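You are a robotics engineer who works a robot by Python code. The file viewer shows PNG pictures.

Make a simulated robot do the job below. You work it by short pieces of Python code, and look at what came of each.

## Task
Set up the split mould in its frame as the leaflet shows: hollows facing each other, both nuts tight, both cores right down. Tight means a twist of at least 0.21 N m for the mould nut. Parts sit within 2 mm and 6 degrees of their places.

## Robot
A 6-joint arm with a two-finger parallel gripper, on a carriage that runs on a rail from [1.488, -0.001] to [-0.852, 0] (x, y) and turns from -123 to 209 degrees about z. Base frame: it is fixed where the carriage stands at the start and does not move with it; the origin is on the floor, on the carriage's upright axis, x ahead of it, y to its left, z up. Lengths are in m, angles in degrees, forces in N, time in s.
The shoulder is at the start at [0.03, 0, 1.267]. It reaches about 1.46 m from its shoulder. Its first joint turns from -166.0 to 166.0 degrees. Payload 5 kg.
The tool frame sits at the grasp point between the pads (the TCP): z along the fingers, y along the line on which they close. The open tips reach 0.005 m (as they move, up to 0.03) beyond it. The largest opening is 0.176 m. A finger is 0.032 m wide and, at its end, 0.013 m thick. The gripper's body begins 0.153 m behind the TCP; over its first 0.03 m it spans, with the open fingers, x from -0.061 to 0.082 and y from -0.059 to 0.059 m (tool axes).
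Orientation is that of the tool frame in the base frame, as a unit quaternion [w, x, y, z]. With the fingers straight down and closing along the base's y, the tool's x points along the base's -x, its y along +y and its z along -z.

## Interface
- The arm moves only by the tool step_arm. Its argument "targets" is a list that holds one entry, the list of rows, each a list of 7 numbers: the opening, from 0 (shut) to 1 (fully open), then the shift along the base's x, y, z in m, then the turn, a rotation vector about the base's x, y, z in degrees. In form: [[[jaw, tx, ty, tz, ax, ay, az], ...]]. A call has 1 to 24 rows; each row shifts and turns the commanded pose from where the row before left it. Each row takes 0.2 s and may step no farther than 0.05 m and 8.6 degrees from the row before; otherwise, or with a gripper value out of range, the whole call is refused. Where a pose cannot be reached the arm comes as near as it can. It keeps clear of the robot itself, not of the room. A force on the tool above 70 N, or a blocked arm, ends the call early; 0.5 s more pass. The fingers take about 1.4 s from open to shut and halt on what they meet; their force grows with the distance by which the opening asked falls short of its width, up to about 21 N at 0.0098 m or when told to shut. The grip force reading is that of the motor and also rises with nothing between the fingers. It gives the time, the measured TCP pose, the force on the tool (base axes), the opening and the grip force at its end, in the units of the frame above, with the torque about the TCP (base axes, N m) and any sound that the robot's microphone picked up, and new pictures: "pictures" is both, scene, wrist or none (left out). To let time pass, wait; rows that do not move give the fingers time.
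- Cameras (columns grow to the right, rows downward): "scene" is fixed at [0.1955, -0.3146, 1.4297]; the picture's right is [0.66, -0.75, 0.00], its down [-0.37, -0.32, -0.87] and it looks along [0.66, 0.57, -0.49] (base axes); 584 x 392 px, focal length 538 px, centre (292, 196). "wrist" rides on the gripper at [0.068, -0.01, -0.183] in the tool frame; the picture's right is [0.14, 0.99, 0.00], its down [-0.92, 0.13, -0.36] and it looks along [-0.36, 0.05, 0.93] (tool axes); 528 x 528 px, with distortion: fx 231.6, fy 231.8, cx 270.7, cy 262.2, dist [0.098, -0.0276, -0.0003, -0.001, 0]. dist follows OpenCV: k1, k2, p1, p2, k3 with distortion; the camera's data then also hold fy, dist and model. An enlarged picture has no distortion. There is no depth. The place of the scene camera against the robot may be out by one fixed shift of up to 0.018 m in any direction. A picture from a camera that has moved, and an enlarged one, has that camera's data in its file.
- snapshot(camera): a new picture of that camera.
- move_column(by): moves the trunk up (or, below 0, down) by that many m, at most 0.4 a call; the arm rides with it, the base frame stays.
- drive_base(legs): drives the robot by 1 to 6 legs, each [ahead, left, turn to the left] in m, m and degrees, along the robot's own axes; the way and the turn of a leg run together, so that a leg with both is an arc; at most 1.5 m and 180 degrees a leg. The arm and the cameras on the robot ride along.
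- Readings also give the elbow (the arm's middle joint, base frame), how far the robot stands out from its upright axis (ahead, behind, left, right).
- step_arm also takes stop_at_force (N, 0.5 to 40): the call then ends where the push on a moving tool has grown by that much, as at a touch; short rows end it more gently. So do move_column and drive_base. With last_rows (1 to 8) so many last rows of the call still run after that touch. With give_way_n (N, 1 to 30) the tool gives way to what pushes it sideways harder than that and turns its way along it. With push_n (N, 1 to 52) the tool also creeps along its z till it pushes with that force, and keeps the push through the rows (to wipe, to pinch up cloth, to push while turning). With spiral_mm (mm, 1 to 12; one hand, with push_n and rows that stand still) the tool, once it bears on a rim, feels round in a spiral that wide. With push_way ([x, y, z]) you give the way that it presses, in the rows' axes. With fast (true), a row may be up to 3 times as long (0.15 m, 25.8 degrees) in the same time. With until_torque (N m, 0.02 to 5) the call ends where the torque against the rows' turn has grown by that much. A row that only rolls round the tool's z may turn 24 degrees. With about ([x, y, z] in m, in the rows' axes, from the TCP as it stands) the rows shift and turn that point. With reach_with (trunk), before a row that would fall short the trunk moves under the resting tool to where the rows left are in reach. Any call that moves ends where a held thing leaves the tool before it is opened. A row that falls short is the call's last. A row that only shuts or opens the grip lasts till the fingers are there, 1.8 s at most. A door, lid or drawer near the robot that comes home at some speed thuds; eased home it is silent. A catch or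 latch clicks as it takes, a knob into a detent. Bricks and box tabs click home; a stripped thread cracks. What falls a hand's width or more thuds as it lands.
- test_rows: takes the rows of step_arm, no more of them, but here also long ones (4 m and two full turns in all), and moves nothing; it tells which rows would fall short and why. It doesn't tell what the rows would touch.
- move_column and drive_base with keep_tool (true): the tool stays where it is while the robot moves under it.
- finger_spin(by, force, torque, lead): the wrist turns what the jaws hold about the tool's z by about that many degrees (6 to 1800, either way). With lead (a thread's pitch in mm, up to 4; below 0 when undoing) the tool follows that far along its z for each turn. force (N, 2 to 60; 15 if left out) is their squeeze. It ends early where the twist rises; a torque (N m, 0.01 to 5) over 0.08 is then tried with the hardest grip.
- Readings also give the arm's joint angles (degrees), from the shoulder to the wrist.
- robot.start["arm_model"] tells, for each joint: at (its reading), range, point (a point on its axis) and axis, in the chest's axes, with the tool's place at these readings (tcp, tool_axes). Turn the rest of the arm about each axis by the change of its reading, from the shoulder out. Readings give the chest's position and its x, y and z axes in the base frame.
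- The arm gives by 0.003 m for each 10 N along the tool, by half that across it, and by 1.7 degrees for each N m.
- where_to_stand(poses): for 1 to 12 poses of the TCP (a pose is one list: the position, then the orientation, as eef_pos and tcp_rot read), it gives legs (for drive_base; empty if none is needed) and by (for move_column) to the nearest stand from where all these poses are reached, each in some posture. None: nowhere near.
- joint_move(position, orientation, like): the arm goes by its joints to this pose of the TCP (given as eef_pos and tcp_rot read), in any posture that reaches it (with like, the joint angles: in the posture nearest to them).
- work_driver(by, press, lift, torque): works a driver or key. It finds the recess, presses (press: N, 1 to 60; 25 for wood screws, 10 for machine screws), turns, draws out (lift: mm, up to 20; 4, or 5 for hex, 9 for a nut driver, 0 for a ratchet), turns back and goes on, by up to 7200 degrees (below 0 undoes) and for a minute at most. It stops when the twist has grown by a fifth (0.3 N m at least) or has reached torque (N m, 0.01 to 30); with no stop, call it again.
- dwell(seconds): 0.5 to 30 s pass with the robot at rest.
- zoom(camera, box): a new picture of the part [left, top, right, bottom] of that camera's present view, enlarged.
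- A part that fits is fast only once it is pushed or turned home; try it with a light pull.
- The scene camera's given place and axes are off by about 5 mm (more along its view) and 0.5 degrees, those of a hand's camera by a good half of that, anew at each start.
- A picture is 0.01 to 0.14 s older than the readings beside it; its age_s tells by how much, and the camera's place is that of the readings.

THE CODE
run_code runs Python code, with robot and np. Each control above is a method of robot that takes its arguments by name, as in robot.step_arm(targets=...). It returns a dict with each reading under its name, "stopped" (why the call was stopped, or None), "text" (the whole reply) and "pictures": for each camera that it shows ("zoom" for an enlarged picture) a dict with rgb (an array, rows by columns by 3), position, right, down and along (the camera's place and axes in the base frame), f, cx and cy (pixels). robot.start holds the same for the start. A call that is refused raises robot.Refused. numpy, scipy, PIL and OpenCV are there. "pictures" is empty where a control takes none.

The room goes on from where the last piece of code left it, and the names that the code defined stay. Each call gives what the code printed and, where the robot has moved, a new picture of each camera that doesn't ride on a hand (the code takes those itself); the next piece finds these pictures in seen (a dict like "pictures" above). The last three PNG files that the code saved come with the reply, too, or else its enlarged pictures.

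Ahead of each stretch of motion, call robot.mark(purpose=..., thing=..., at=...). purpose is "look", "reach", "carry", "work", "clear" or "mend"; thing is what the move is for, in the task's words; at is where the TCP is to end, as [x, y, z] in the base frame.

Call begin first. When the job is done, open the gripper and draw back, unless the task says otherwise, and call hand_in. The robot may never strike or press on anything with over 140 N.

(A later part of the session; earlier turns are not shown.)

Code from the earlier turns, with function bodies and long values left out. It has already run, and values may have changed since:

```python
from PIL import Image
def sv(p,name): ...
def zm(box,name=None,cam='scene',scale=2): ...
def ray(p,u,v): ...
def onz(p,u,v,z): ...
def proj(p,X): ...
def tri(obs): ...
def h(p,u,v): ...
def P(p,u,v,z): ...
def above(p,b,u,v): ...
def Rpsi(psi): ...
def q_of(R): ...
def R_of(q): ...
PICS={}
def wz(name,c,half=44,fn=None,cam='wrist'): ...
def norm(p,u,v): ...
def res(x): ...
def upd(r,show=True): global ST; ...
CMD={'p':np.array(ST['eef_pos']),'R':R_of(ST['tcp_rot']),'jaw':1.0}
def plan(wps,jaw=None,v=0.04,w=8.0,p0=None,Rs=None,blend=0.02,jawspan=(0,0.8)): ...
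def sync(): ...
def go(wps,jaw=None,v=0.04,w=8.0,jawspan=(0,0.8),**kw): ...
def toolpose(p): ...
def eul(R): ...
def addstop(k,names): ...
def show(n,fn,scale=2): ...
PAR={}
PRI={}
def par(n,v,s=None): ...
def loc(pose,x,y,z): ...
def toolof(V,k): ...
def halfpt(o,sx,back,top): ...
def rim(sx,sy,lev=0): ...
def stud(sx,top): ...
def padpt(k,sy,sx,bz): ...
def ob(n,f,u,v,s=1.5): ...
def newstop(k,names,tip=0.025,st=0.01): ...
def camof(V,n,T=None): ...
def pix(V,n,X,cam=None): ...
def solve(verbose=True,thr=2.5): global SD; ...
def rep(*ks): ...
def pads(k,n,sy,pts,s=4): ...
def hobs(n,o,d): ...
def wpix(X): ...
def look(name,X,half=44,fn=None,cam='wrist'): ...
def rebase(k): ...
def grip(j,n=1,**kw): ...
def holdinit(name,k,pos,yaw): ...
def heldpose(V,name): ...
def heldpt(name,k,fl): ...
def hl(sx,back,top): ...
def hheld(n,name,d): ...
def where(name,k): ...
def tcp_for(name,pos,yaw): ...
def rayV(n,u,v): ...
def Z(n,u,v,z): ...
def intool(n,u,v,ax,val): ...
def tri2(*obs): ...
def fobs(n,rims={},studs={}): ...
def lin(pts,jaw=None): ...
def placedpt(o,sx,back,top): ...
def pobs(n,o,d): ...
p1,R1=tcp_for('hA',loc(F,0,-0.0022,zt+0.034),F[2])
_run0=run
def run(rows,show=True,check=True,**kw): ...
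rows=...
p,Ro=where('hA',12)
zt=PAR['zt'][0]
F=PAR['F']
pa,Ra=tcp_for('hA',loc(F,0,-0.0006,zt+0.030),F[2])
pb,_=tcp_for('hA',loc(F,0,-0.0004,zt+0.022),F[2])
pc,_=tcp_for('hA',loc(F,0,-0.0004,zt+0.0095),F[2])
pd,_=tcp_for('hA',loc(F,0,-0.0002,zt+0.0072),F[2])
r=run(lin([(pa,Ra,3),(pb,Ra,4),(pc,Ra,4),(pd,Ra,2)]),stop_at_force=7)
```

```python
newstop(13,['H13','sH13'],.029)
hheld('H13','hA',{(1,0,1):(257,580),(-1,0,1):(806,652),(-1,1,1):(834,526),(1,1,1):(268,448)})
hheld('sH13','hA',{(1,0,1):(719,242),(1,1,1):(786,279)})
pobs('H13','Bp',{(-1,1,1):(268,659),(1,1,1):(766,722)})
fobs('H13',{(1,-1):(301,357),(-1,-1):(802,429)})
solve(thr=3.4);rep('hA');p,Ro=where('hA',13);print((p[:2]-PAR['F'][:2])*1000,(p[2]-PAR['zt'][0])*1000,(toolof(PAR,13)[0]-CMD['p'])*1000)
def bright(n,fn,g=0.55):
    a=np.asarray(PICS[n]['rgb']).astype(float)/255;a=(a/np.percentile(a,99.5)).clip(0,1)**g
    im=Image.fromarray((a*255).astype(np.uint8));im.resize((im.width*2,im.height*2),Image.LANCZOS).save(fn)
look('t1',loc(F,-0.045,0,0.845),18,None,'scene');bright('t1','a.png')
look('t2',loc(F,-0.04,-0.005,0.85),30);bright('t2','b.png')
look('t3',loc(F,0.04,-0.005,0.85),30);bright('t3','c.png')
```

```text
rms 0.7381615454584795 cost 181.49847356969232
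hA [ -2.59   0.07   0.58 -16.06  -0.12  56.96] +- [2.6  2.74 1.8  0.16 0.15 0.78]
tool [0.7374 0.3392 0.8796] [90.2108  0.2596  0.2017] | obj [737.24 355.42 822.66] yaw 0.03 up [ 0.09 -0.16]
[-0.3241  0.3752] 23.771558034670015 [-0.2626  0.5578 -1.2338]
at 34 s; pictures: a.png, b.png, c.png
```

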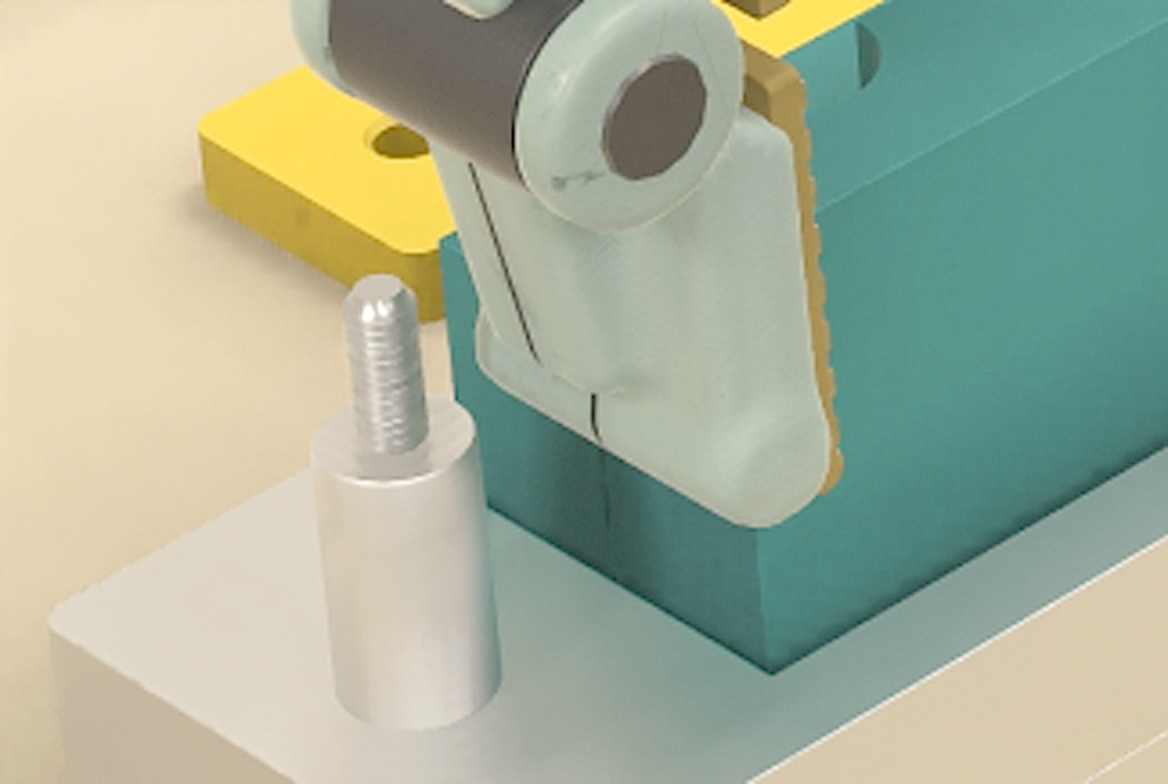

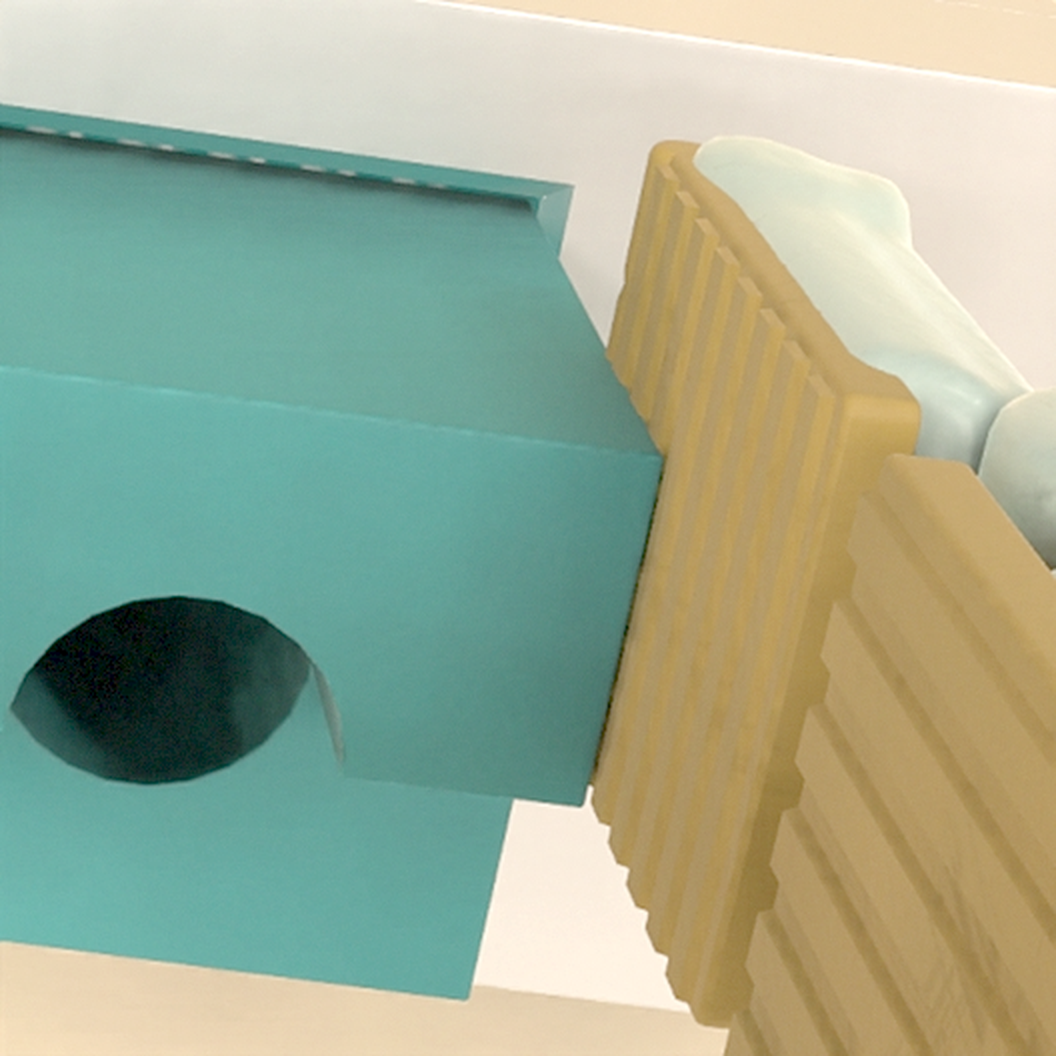

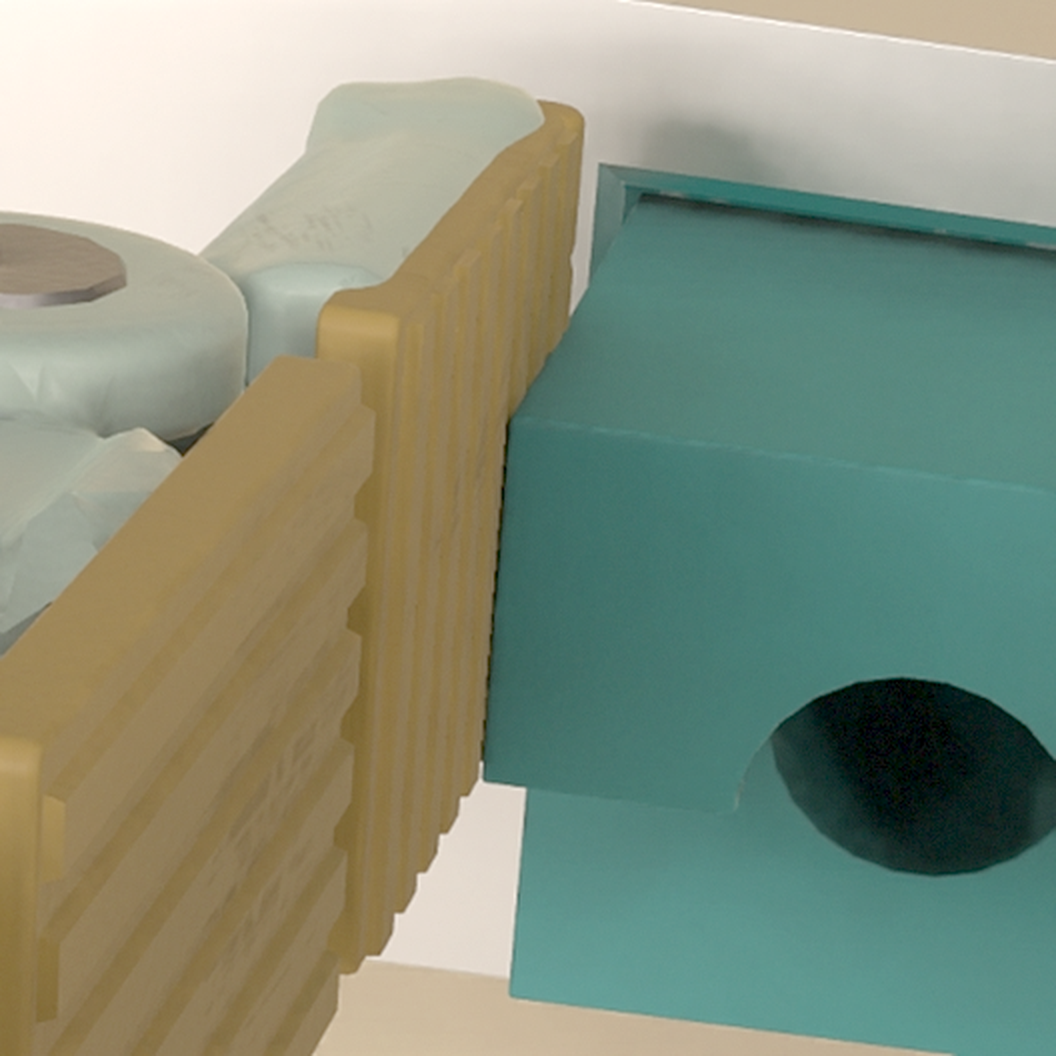

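```python
rebase(13)
zt=PAR['zt'][0];F=PAR['F']
pa,Ra=tcp_for('hA',loc(F,-0.0003,-0.0005,zt+0.0238),F[2])
pb,_=tcp_for('hA',loc(F,-0.0003,-0.0005,zt+0.020),F[2])
pc,_=tcp_for('hA',loc(F,-0.0003,-0.0005,zt+0.0095),F[2])
pd,_=tcp_for('hA',loc(F,-0.0003,-0.0005,zt+0.0072),F[2])
r=run(lin([(pa,Ra,1),(pb,Ra,3),(pc,Ra,4),(pd,Ra,2)]),stop_at_force=9)
look('H14',loc(F,0,0,0.84),84,'a.png');look('sH14',loc(F,0,0,0.85),40,'b.png','scene');print(pd)
```

```text
rebase mm [-0.26  0.56 -1.23] deg [-0.04  0.02 -0.11]
t 36.2 pos [0.7383, 0.3387, 0.8635] psi/tilt [90.16  0.16  0.16] F [0.9, 0.4, 3.2] T [0.09, 0.08, 0.02] w 0.0799 ff 20.6 stop None
    ["joints allow a turn about the tool's z of: [230.0, -110.0]"]
    cmd [0.7374 0.3384 0.863 ] err mm [0.92 0.26 0.46]
[0.7374 0.3384 0.863 ]
at 36 s; pictures: scene, a.png, b.png
```

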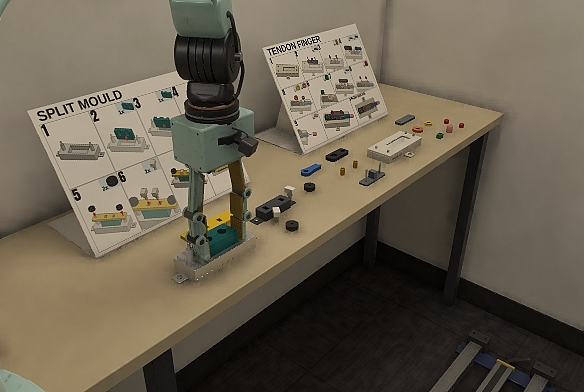

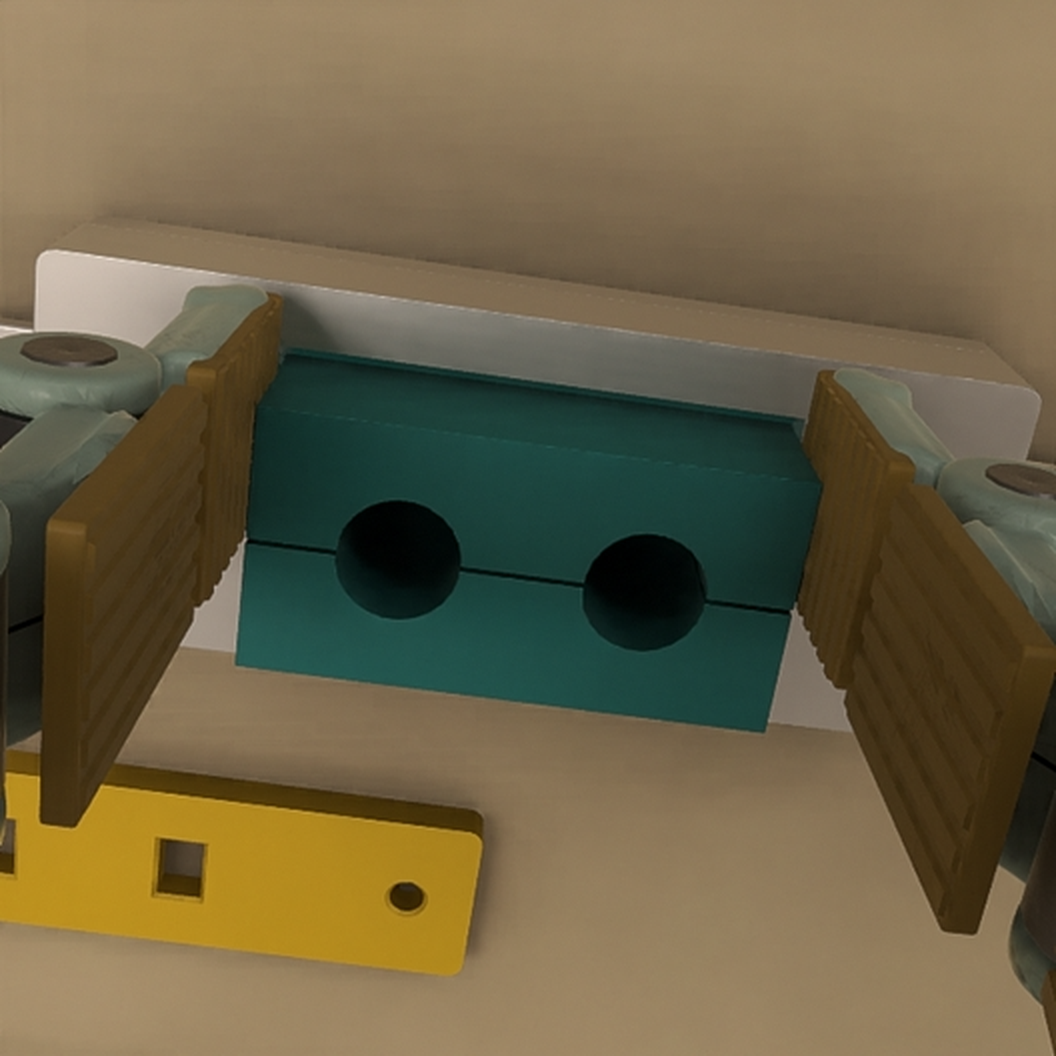

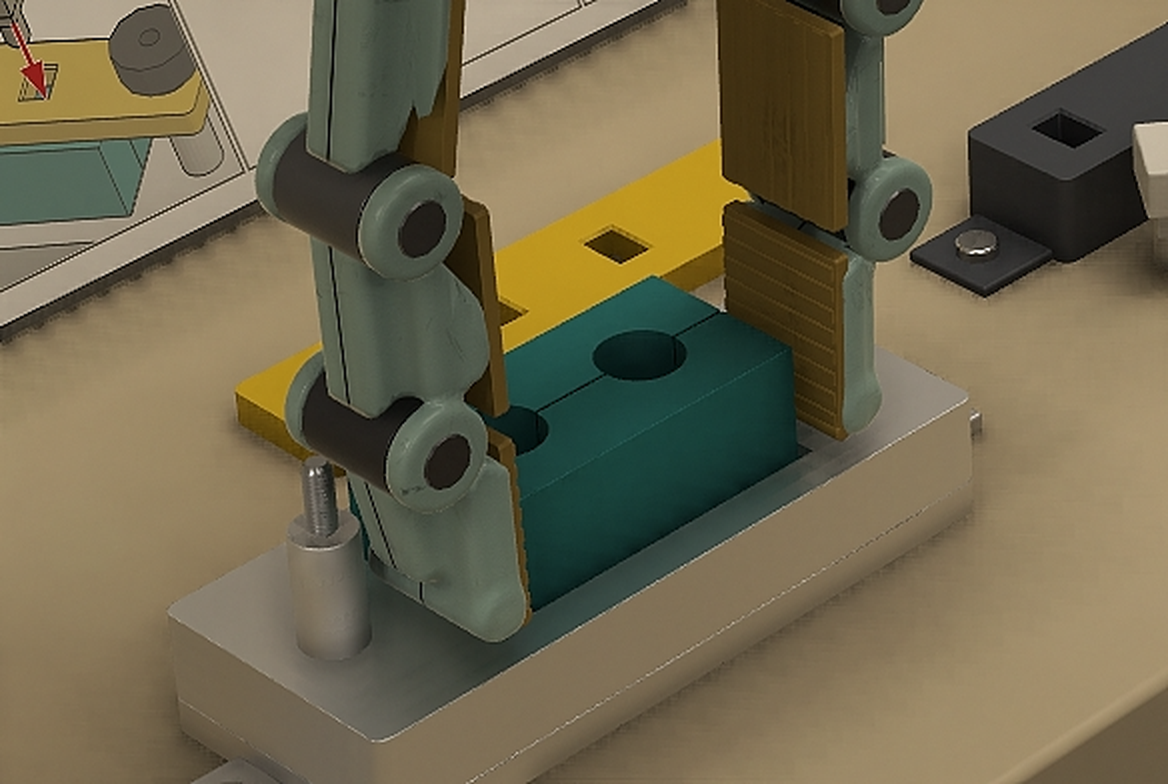

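```python
par('Y',[.808,.444,-.02],1);par('Yd',[.008,.062,.018,.005,.007],.003)
def barl(kind,sx,cx=0,cy=0):
    if kind=='o': return lambda V:np.array([sx*V['Yd'][1],0,V['Yd'][0]])
    return lambda V:np.array([sx*V['Yd'][2]+cx*V['Yd'][3],cy*V['Yd'][4],V['Yd'][0]])
def ontable(o,fl):
    def f(V,T):
        q=fl(V);return loc(V[o],q[0],q[1],V['zt'][0]+q[2])
    return f
def yobs(n,d):
    for k,uv in d.items(): ob(n,ontable('Y',barl(*k)),*uv)
yobs('sH4',{('o',-1):(322,393),('o',1):(760,166),('r',-1,-1,1):(447,307),('r',-1,1,1):(480,289),('r',-1,1,-1):(523,312),('r',-1,-1,-1):(490,330),('r',1,-1,1):(575,242),('r',1,1,1):(606,226),('r',1,1,-1):(649,245),('r',1,-1,-1):(618,263)})
yobs('Y2',{('o',-1):(574,329),('r',-1,-1,-1):(472,570),('r',-1,-1,1):(586,584),('r',-1,1,1):(575,645),('r',-1,1,-1):(463,632),('r',1,-1,-1):(437,784),('r',1,-1,1):(546,796),('r',1,1,1):(537,852),('r',1,1,-1):(428,840)})
yobs('H9',{('o',-1):(406,966),('r',-1,1,-1):(153,899),('r',-1,-1,-1):(207,905),('r',-1,-1,1):(201,971),('r',-1,1,1):(148,964)})
solve(thr=3.4);rep('Y','Yd','zt')
zb=PAR['zt'][0]+PAR['Yd'][0]
def inloc(pose,X):
    c,s=np.cos(pose[2]),np.sin(pose[2]);d=np.array(X[:2])-pose[:2];return np.array([c*d[0]+s*d[1],-s*d[0]+c*d[1]])*1000
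print([inloc(PAR['Y'],Z('Y2',u,v,zb)) for u,v in [(336,940),(592,966),(441,250),(726,280),(590,241),(540,326),(608,332),(547,323),(602,327)]])
c=CMD['p'].copy()
robot.mark(purpose='clear',thing='second mould half',at=list(map(float,c+[0,0,0.042])))
r=run([[0.477,0,0,0,0,0,0]]+lin([(c+[0,-0.0015,0.006],None,1),(c+[0,-0.002,0.02],None,1),(c+[0,-0.002,0.043],None,1)],jaw=0.477))
gY=loc(PAR['Y'],0,0,PAR['zt'][0]+0.0016+0.0298);psiY=np.degrees(PAR['Y'][2])
robot.mark(purpose='reach',thing='yellow clamp bar',at=list(map(float,gY)))
rows=plan([([0.775,0.39,0.915],50),([gY[0]-0.004,gY[1]-0.004,0.90],10),(gY+[0,0,0.045],psiY),(gY+[0,0,0.016],psiY)],jaw=0.29,v=0.03)
r=run(rows)
look('Y15',loc(PAR['Y'],0,0,zb),84,'a.png');look('sY15',loc(F,0.02,0.02,0.85),40,'b.png','scene');look('F15',loc(F,-0.0,0,0.85),84,'c.png');
```

```text
rms 0.7333753966263582 cost 191.7600673509922
Y [809.1  445.81  -6.47] +- [0.32 0.26 2.25]
Yd [ 7.44 61.98 17.95  4.93  7.06] +- [0.29 0.19 0.08 0.07 0.06]
zt [798.89] +- [0.79]
[array([ 42.8171, -16.9196]), array([41.8855, 17.1586]), array([-70.7961, -17.0456]), array([-71.987 ,  16.7938]), array([-74.9588,   0.1047]), array([-61.67  ,  -4.0121]), array([-62.1184,   4.1203]), array([-62.2475,  -3.2489]), array([-62.7355,   3.3068])]
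t 37.7 pos [0.7371, 0.3341, 0.906] psi/tilt [90.32  0.24 -0.08] F [-0.1, 0.2, 0.1] T [-0.11, 0.03, 0.0] w 0.0839 ff 0.1 stop None
    ["joints allow a turn about the tool's z of: [230.0, -110.0]"]
    cmd [0.7374 0.3364 0.906 ] err mm [-0.28 -2.34 -0.04]
t 41.0 pos [0.8104, 0.446, 0.845] psi/tilt [-0.46  0.23  0.  ] F [-0.2, -0.5, 0.1] T [0.05, -0.02, 0.03] w 0.0513 ff 0.0 stop None
    ["joints allow a turn about the tool's z of: [130.0, -200.0]"]
    cmd [0.8091 0.4458 0.8463] err mm [ 1.3   0.19 -1.29]
at 41 s; pictures: scene, a.png, b.png, c.png
```

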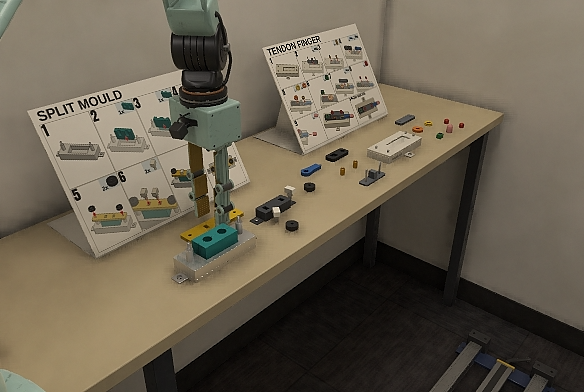

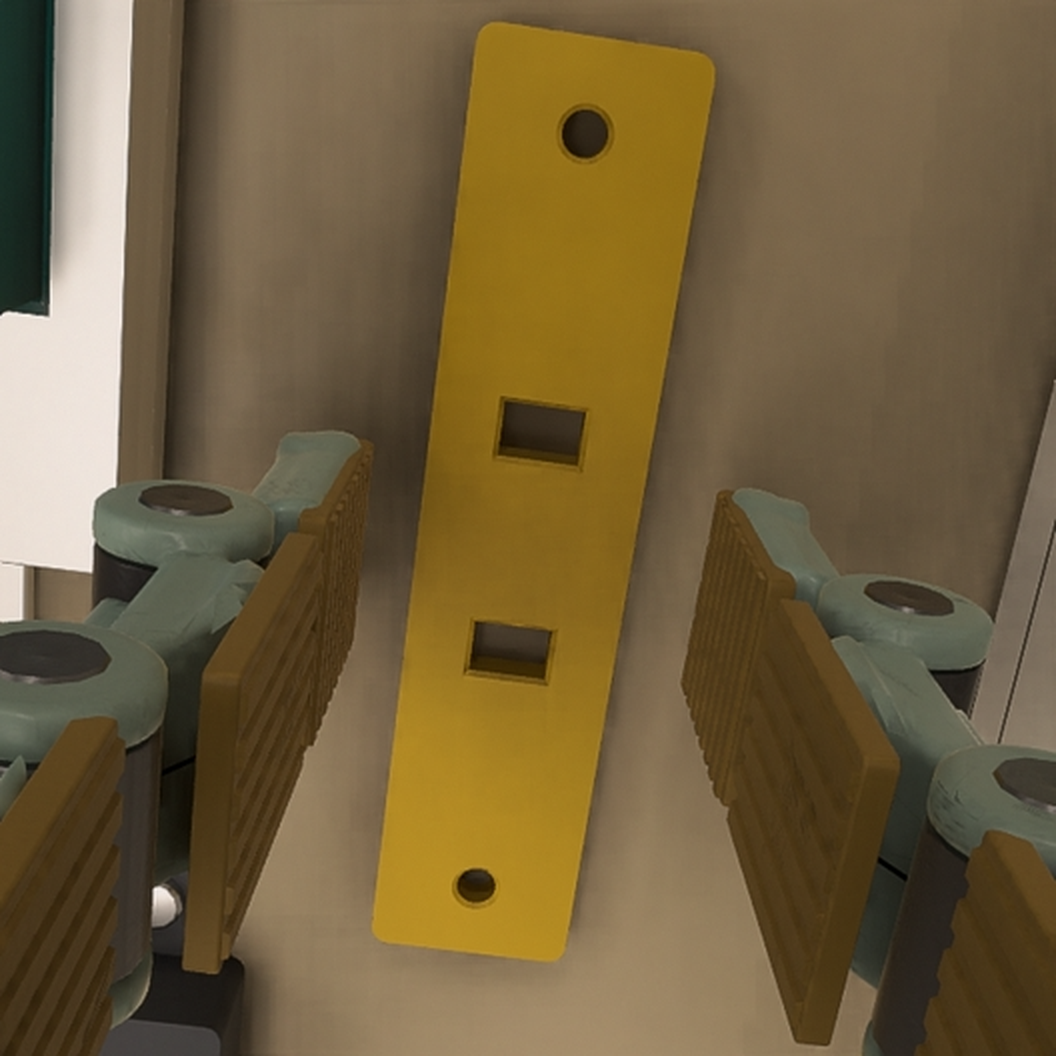

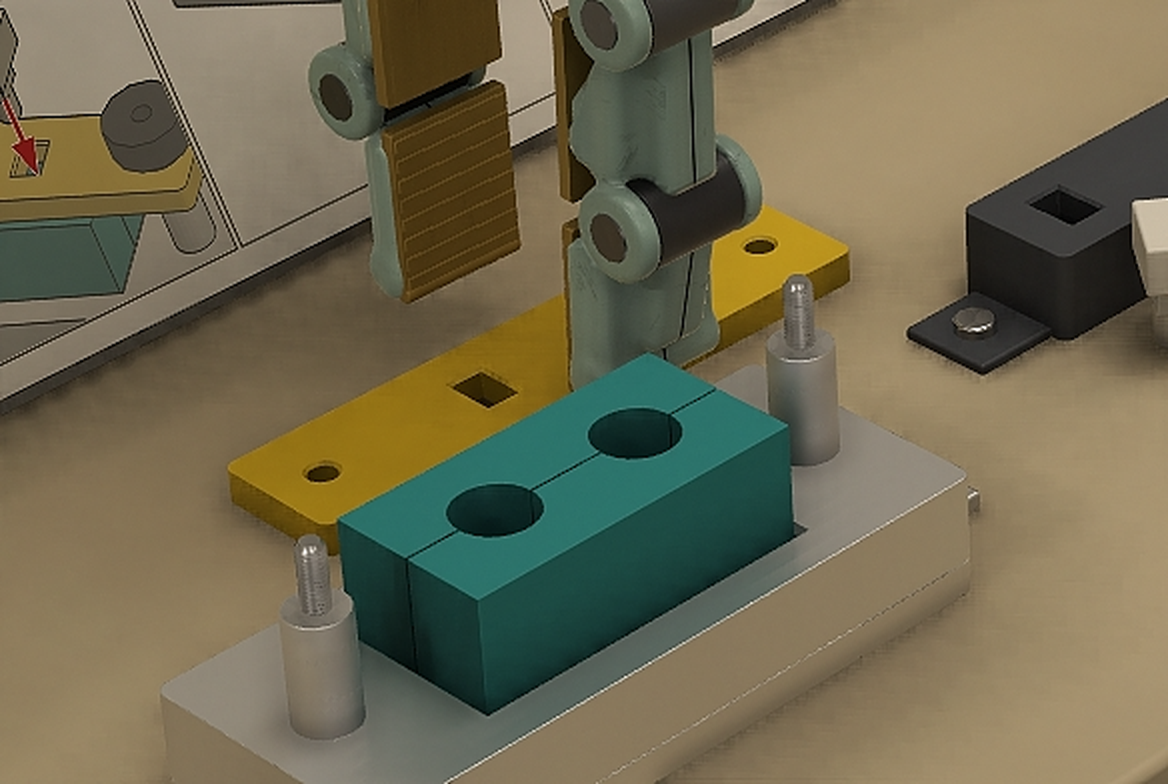

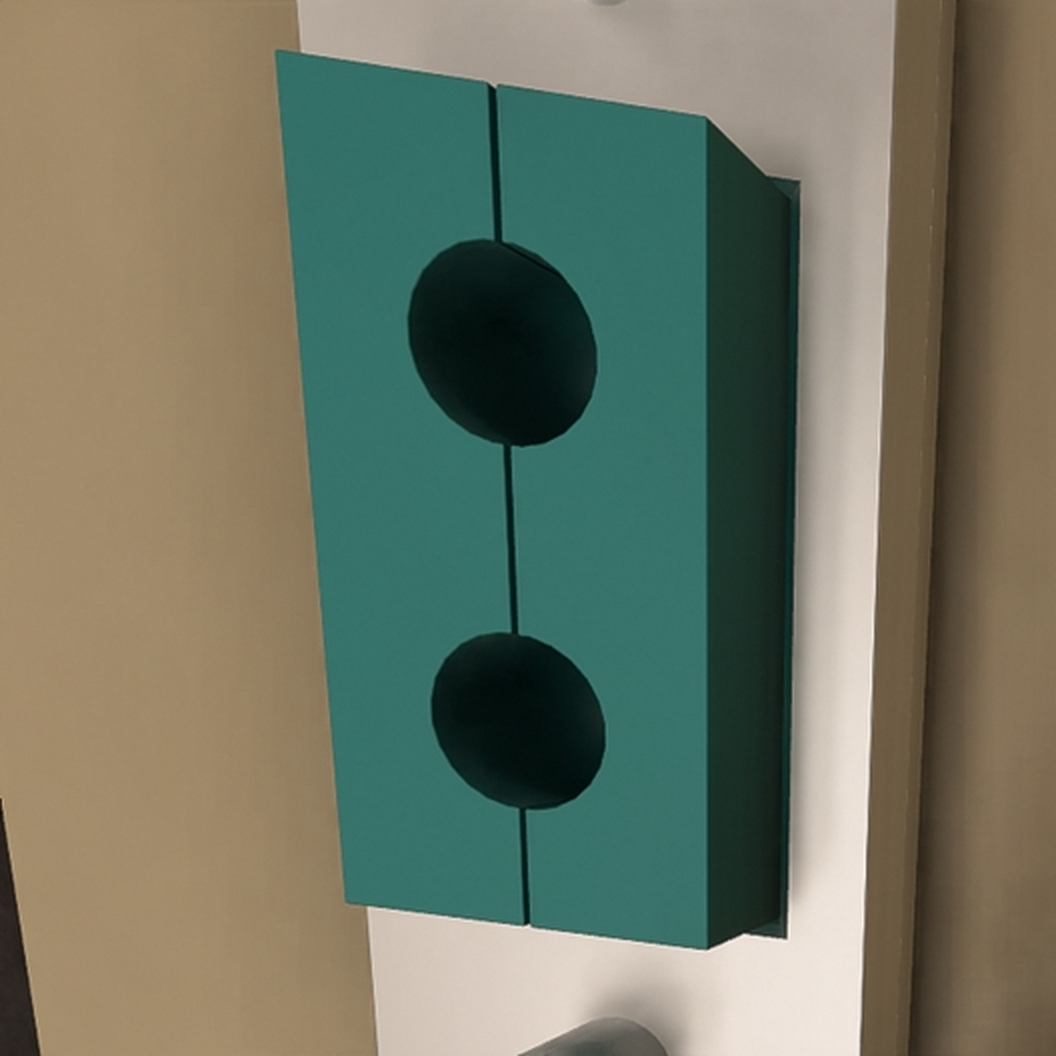

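```python
newstop(15,['Y15','sY15','F15'],.030)
par('Ap',[F[0],F[1],0],1);par('Bq',PAR['Bp'],1)
yobs('Y15',{('o',-1):(585,133),('o',1):(475,888),('r',-1,-1,-1):(500,396),('r',-1,-1,1):(591,407),('r',-1,1,1):(583,472),('r',-1,1,-1):(492,461),('r',1,-1,-1):(471,618),('r',1,-1,1):(558,628),('r',1,1,1):(550,686),('r',1,1,-1):(463,676)})
pads(15,'Y15',-1,[(374,446)],3);pads(15,'Y15',1,[(719,492),(681,683)],3)
pads(15,'sY15',1,[(408,304),(521,248),(389,133),(505,82)],2.5)
pobs('F15','Ap',{(-1,1,1):(275,49),(-1,0,1):(488,82),(1,0,1):(524,925),(1,1,1):(346,903)})
pobs('F15','Bq',{(1,0,1):(497,84),(1,1,1):(707,117),(-1,1,1):(707,950),(-1,0,1):(531,925)})
pobs('sY15','Ap',{(-1,1,1):(477,599),(1,1,1):(789,426)});pobs('sY15','Bq',{(1,1,1):(337,518),(-1,1,1):(650,352)})
fobs('F15',{(-1,1):(801,180),(1,1):(787,939)})
solve(thr=3.4);rep('Y','Yd','zt','tip15','Ap','Bq','F')
rebase(15)
print('tip above table',(CMD['p'][2]-PAR['tip15'][0]-PAR['zt'][0])*1000)
gY=loc(PAR['Y'],0,0,PAR['zt'][0]+0.0015+PAR['tip15'][0]);psiY=np.degrees(PAR['Y'][2])
gY[0]=CMD['p'][0]
r=run(lin([(gY+[0,0,0.004],Rpsi(psiY),2),(gY,Rpsi(psiY),1)],jaw=0.25),stop_at_force=6)
if not r['stopped']: r=run([[0.08,0,0,0,0,0,0]])
wz('Y16',(268,265),88,'a.png');look('sY16',loc(F,0.02,0.02,0.85),40,'b.png','scene');
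```

```text
rms 0.7233514763189206 cost 208.68522607487955
Y [809.42 445.74  -6.19] +- [0.27 0.23 1.78]
Yd [ 7.44 62.1  18.02  4.99  7.06] +- [0.28 0.15 0.07 0.06 0.05]
zt [798.87] +- [0.78]
tip15 [29.97  0.26 -0.04] +- [0.82 0.33 0.26]
Ap [737.33 354.75   2.11] +- [0.21 0.22 2.16]
Bq [ 737.36  355.53 3141.53] +- [0.21 0.22 2.17]
F [737.69 354.94   0.47] +- [0.19 0.18 1.09]
rebase mm [ 0.75  0.98 -1.11] deg [ 0.02  0.36 -0.12]
tip above table 16.338870347254787
t 42.1 pos [0.8109, 0.4463, 0.8314] psi/tilt [-0.11  0.   -0.  ] F [0.6, -0.1, -0.3] T [0.02, 0.04, -0.01] w 0.0441 ff 0.1 stop None
    ["joints allow a turn about the tool's z of: [130.0, -200.0]"]
    cmd [0.8099 0.4457 0.8303] err mm [1.05 0.56 1.06]
t 42.9 pos [0.8106, 0.4465, 0.8316] psi/tilt [-0.11  0.   -0.  ] F [-0.2, -0.1, 0.4] T [0.03, 0.01, 0.0] w 0.034 ff 20.6 stop None
    ['mean force: [0.02, 0.01, 0.34]', "joints allow a turn about the tool's z of: [130.0, -200.0]"]
    cmd [0.8099 0.4457 0.8303] err mm [0.75 0.76 1.26]
at 43 s; pictures: scene, a.png, b.png
```

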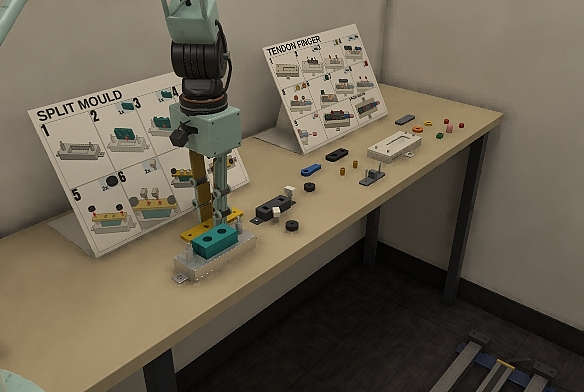

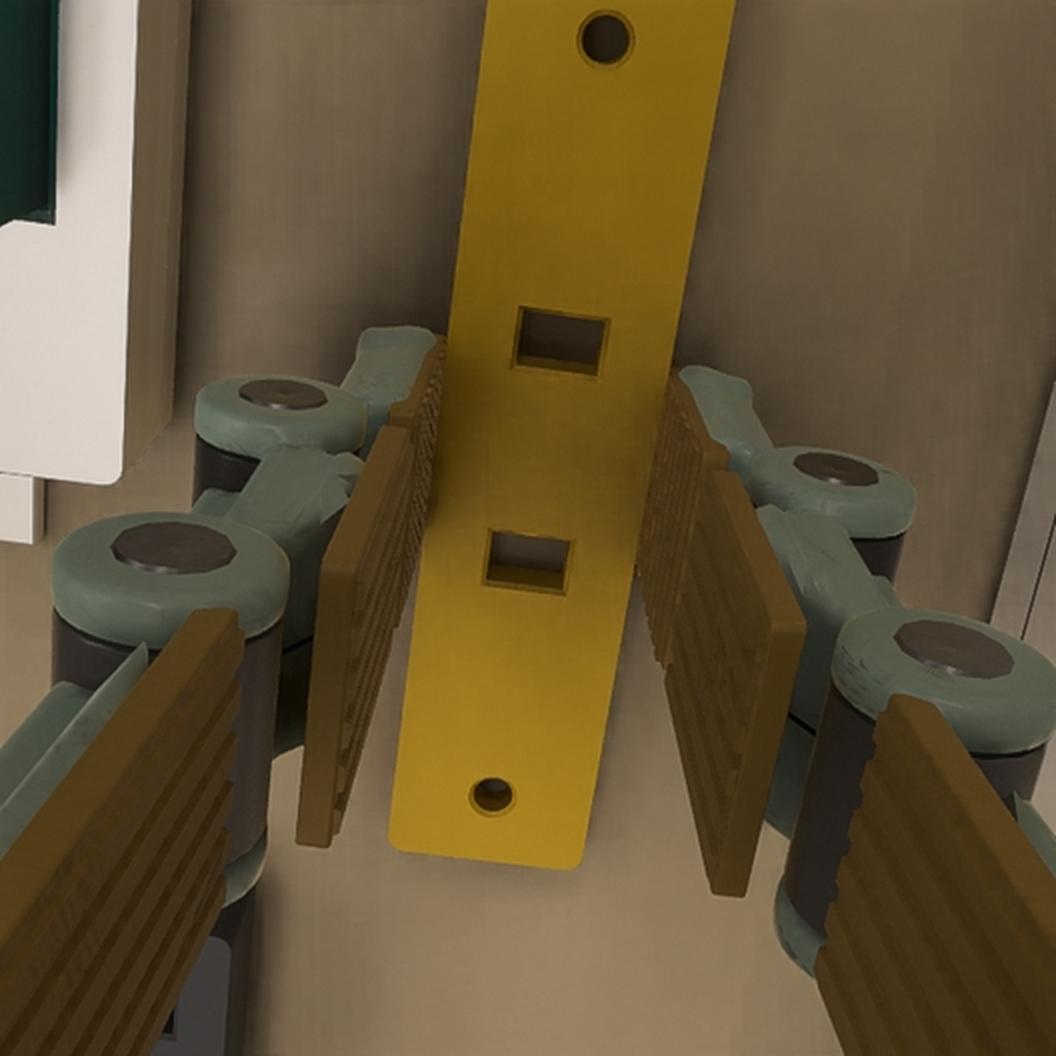

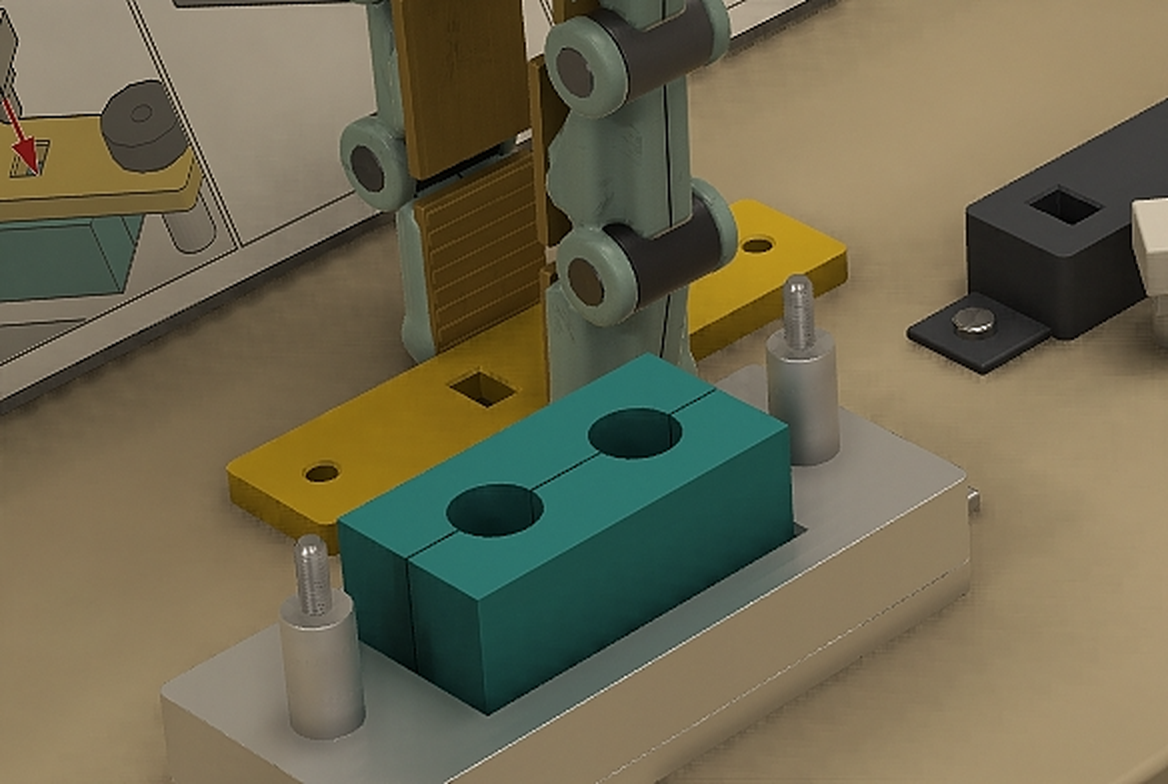

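```python
newstop(16,['Y16','sY16'],.0296)
holdinit('hY',16,[PAR['Y'][0],PAR['Y'][1],PAR['zt'][0]],PAR['Y'][2])
def yheld(n,name,d):
    for k,uv in d.items(): ob(n,heldpt(name,PICS[n]['stop'],barl(*k)),*uv)
yheld('Y16','hY',{('o',-1):(606,39),('o',1):(492,796),('r',-1,-1,-1):(519,305),('r',-1,-1,1):(611,317),('r',-1,1,1):(603,381),('r',-1,1,-1):(511,370),('r',1,-1,-1):(489,529),('r',1,-1,1):(576,539),('r',1,1,1):(568,595),('r',1,1,-1):(481,585)})
yheld('sY16','hY',{('o',-1):(320,472),('o',1):(757,245)})
solve(thr=3.4);rep('hY');where('hY',16)
zt=PAR['zt'][0];F=PAR['F']
pe,Re=tcp_for('hY',loc(F,0,0,zt+0.0528),F[2])
p1,R1=tcp_for('hY',loc(F,0,0,zt+0.0725),F[2]);print(pe,p1,eul(R1))
robot.mark(purpose='carry',thing='yellow clamp bar',at=list(map(float,pe)))
c=CMD['p'].copy()
rows=[[0.08,0,0,.002,0,0,0],[0.08,0,0,.005,0,0,0]]+plan([(c+[-0.003,-0.002,0.03],None),([0.775,0.415,p1[2]+0.008],R1),(p1+[0,0,0.010],R1),(p1,R1)],v=0.02,w=6,p0=c+[0,0,.007])
r=run(rows)
wz('Y17',(268,255),88,'a.png');look('sY17',loc(F,0,0,0.865),40,'b.png','scene');wz('O17',(281,183),30,'c.png');
```

```text
rms 0.7167603242657121 cost 214.6719492712437
hY [19.    2.48 -4.15  0.2  -0.06 32.38] +- [24.52  4.34  2.41  0.2   0.22  0.9 ]
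tool [0.8099 0.4466 0.8309] [-0.1989 -0.0332 -0.0094] | obj [809.68 446.49 798.56] yaw -0.2 up [0.11 1.1 ]
[0.7379 0.3543 0.8841] [0.7379 0.3543 0.9038] [ 0.0182 -0.1396  1.089 ]
t 46.0 pos [0.7383, 0.3523, 0.9045] psi/tilt [ 0.34 -0.11  1.15] F [-0.6, -0.8, -0.6] T [-0.01, 0.02, 0.01] w 0.034 ff 20.5 stop None
    ["joints allow a turn about the tool's z of: [140.0, -200.0]"]
    cmd [0.7379 0.3543 0.9038] err mm [ 0.43 -2.02  0.72]
at 46 s; pictures: scene, a.png, b.png, c.png
```

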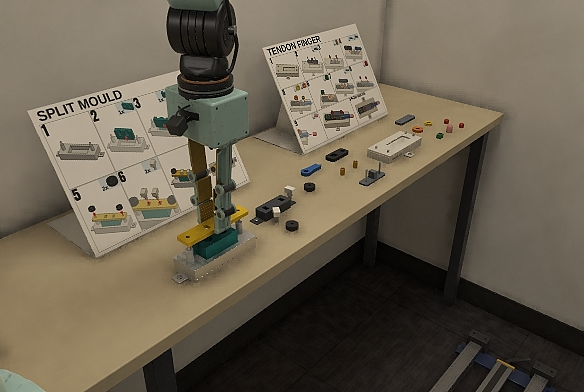

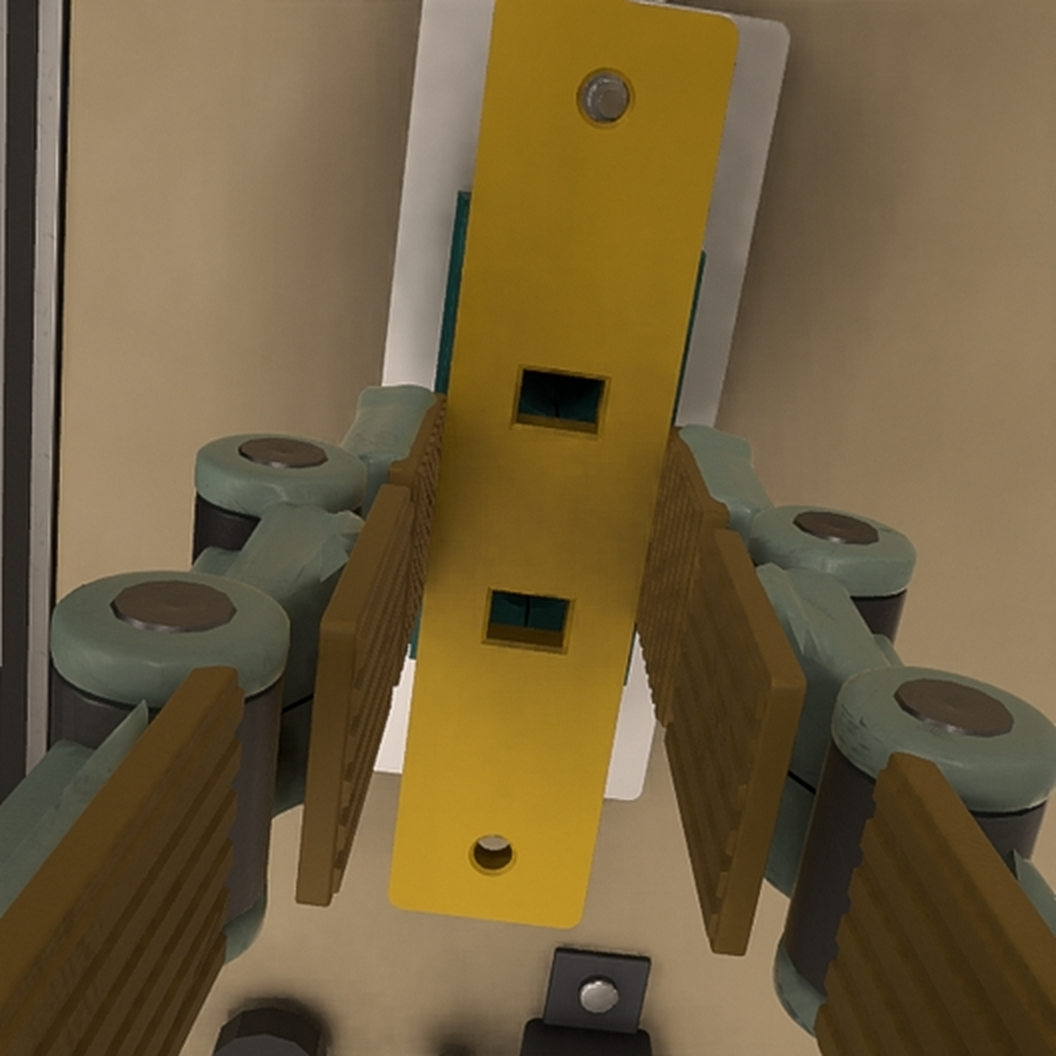

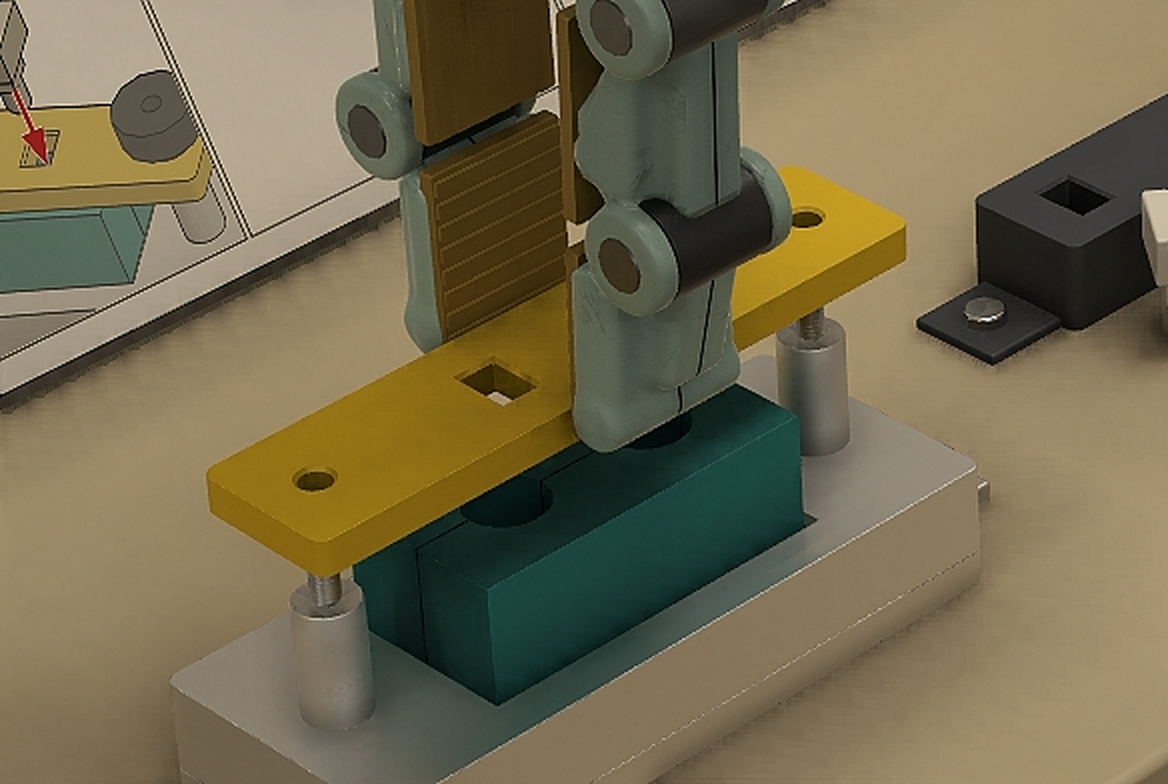

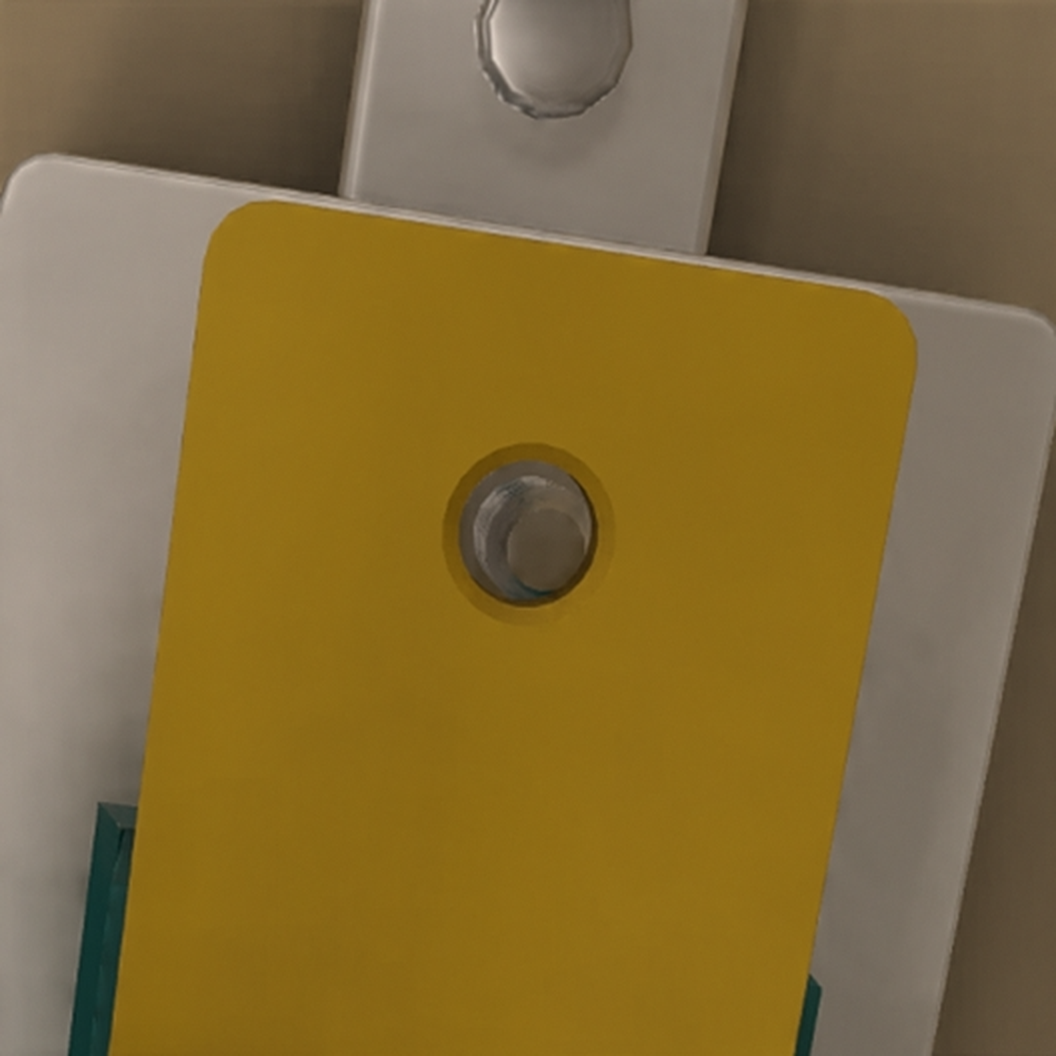

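```python
newstop(17,['Y17','sY17','O17'],.0296)
PRI['hY']=(PRI['hY'][0],np.array([.003,.004,.03,.01,.01,.01]))
yheld('Y17','hY',{('o',-1):(606,97),('o',1):(493,854),('r',-1,-1,-1):(519,364),('r',-1,-1,1):(611,375),('r',-1,1,1):(603,439),('r',-1,1,-1):(511,428),('r',1,-1,-1):(489,587),('r',1,-1,1):(576,597),('r',1,1,1):(568,654),('r',1,1,-1):(481,643)})
yheld('O17','hY',{('o',-1):(529,534)})
yheld('sY17','hY',{('o',-1):(314,479),('o',1):(805,217),('r',-1,-1,1):(454,379),('r',-1,1,1):(491,358),('r',-1,1,-1):(541,386),('r',-1,-1,-1):(505,406)})
fobs('O17',{(-1,-1):(99,802)},{(-1,1):(546,549)})
pobs('O17','Bq',{(1,1,1):(822,987)}) if False else None
pobs('sY17','Ap',{(-1,1,1):(487,589),(1,1,1):(799,416)})
pobs('Y17','Ap',{(1,1,1):(409,658)});pobs('Y17','Bq',{(-1,1,1):(627,685)})
pads(17,'sY17',1,[None,None,(428,179),(557,114)],3)
solve(thr=3.4);rep('hY');p,Ro=where('hY',17);print((p[:2]-PAR['F'][:2])*1000,(p[2]-PAR['zt'][0])*1000,(toolof(PAR,17)[0]-CMD['p'])*1000)
for sx in(-1,1): print(sx,(p+Ro.apply([sx*.062,0,0])-loc(PAR['F'],sx*.062,0,PAR['zt'][0]+PAR['Fd'][5]))*1000)
```

```text
rms 0.7139470080783762 cost 229.1525558607819
hY [ 0.62  0.83 -5.09  0.12  0.07 32.66] +- [2.98 2.41 1.37 0.14 0.12 0.81]
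tool [0.7369 0.3529 0.9046] [ 0.2969 -0.0948  1.1711] | obj [736.85 353.59 871.96] yaw 0.35 up [-0.05 -1.14]
[-0.9859 -1.248 ] 73.07582889763586 [-0.9608 -1.4632  0.8317]
-1 [-0.9847 -1.615   5.1218]
1 [-0.987  -0.8809  5.2392]
at 46 s; pictures: none, as the robot has not moved
```

```python
old=CMD['p'].copy();rebase(17)
zt=PAR['zt'][0];F=PAR['F']
pa,Ra=tcp_for('hY',loc(F,-0.0003,-0.0005,zt+0.0692),F[2])
r=run(lin([(pa,Ra,3)]),stop_at_force=5)
wz('Y18',(268,255),88,'a.png');look('sY18',loc(F,0,0,0.865),40,'b.png','scene');wz('O18',(281,183),30,'c.png');
```

```text
rebase mm [-0.96 -1.46  0.83] deg [0.08 0.04 0.28]
t 47.0 pos [0.7377, 0.3538, 0.901] psi/tilt [-0.46 -0.23 -0.  ] F [0.8, 0.1, -0.3] T [0.0, 0.04, -0.04] w 0.034 ff 20.0 stop None
    ["joints allow a turn about the tool's z of: [140.0, -200.0]"]
    cmd [0.7376 0.3543 0.9007] err mm [ 0.08 -0.46  0.26]
at 47 s; pictures: scene, a.png, b.png, c.png
```

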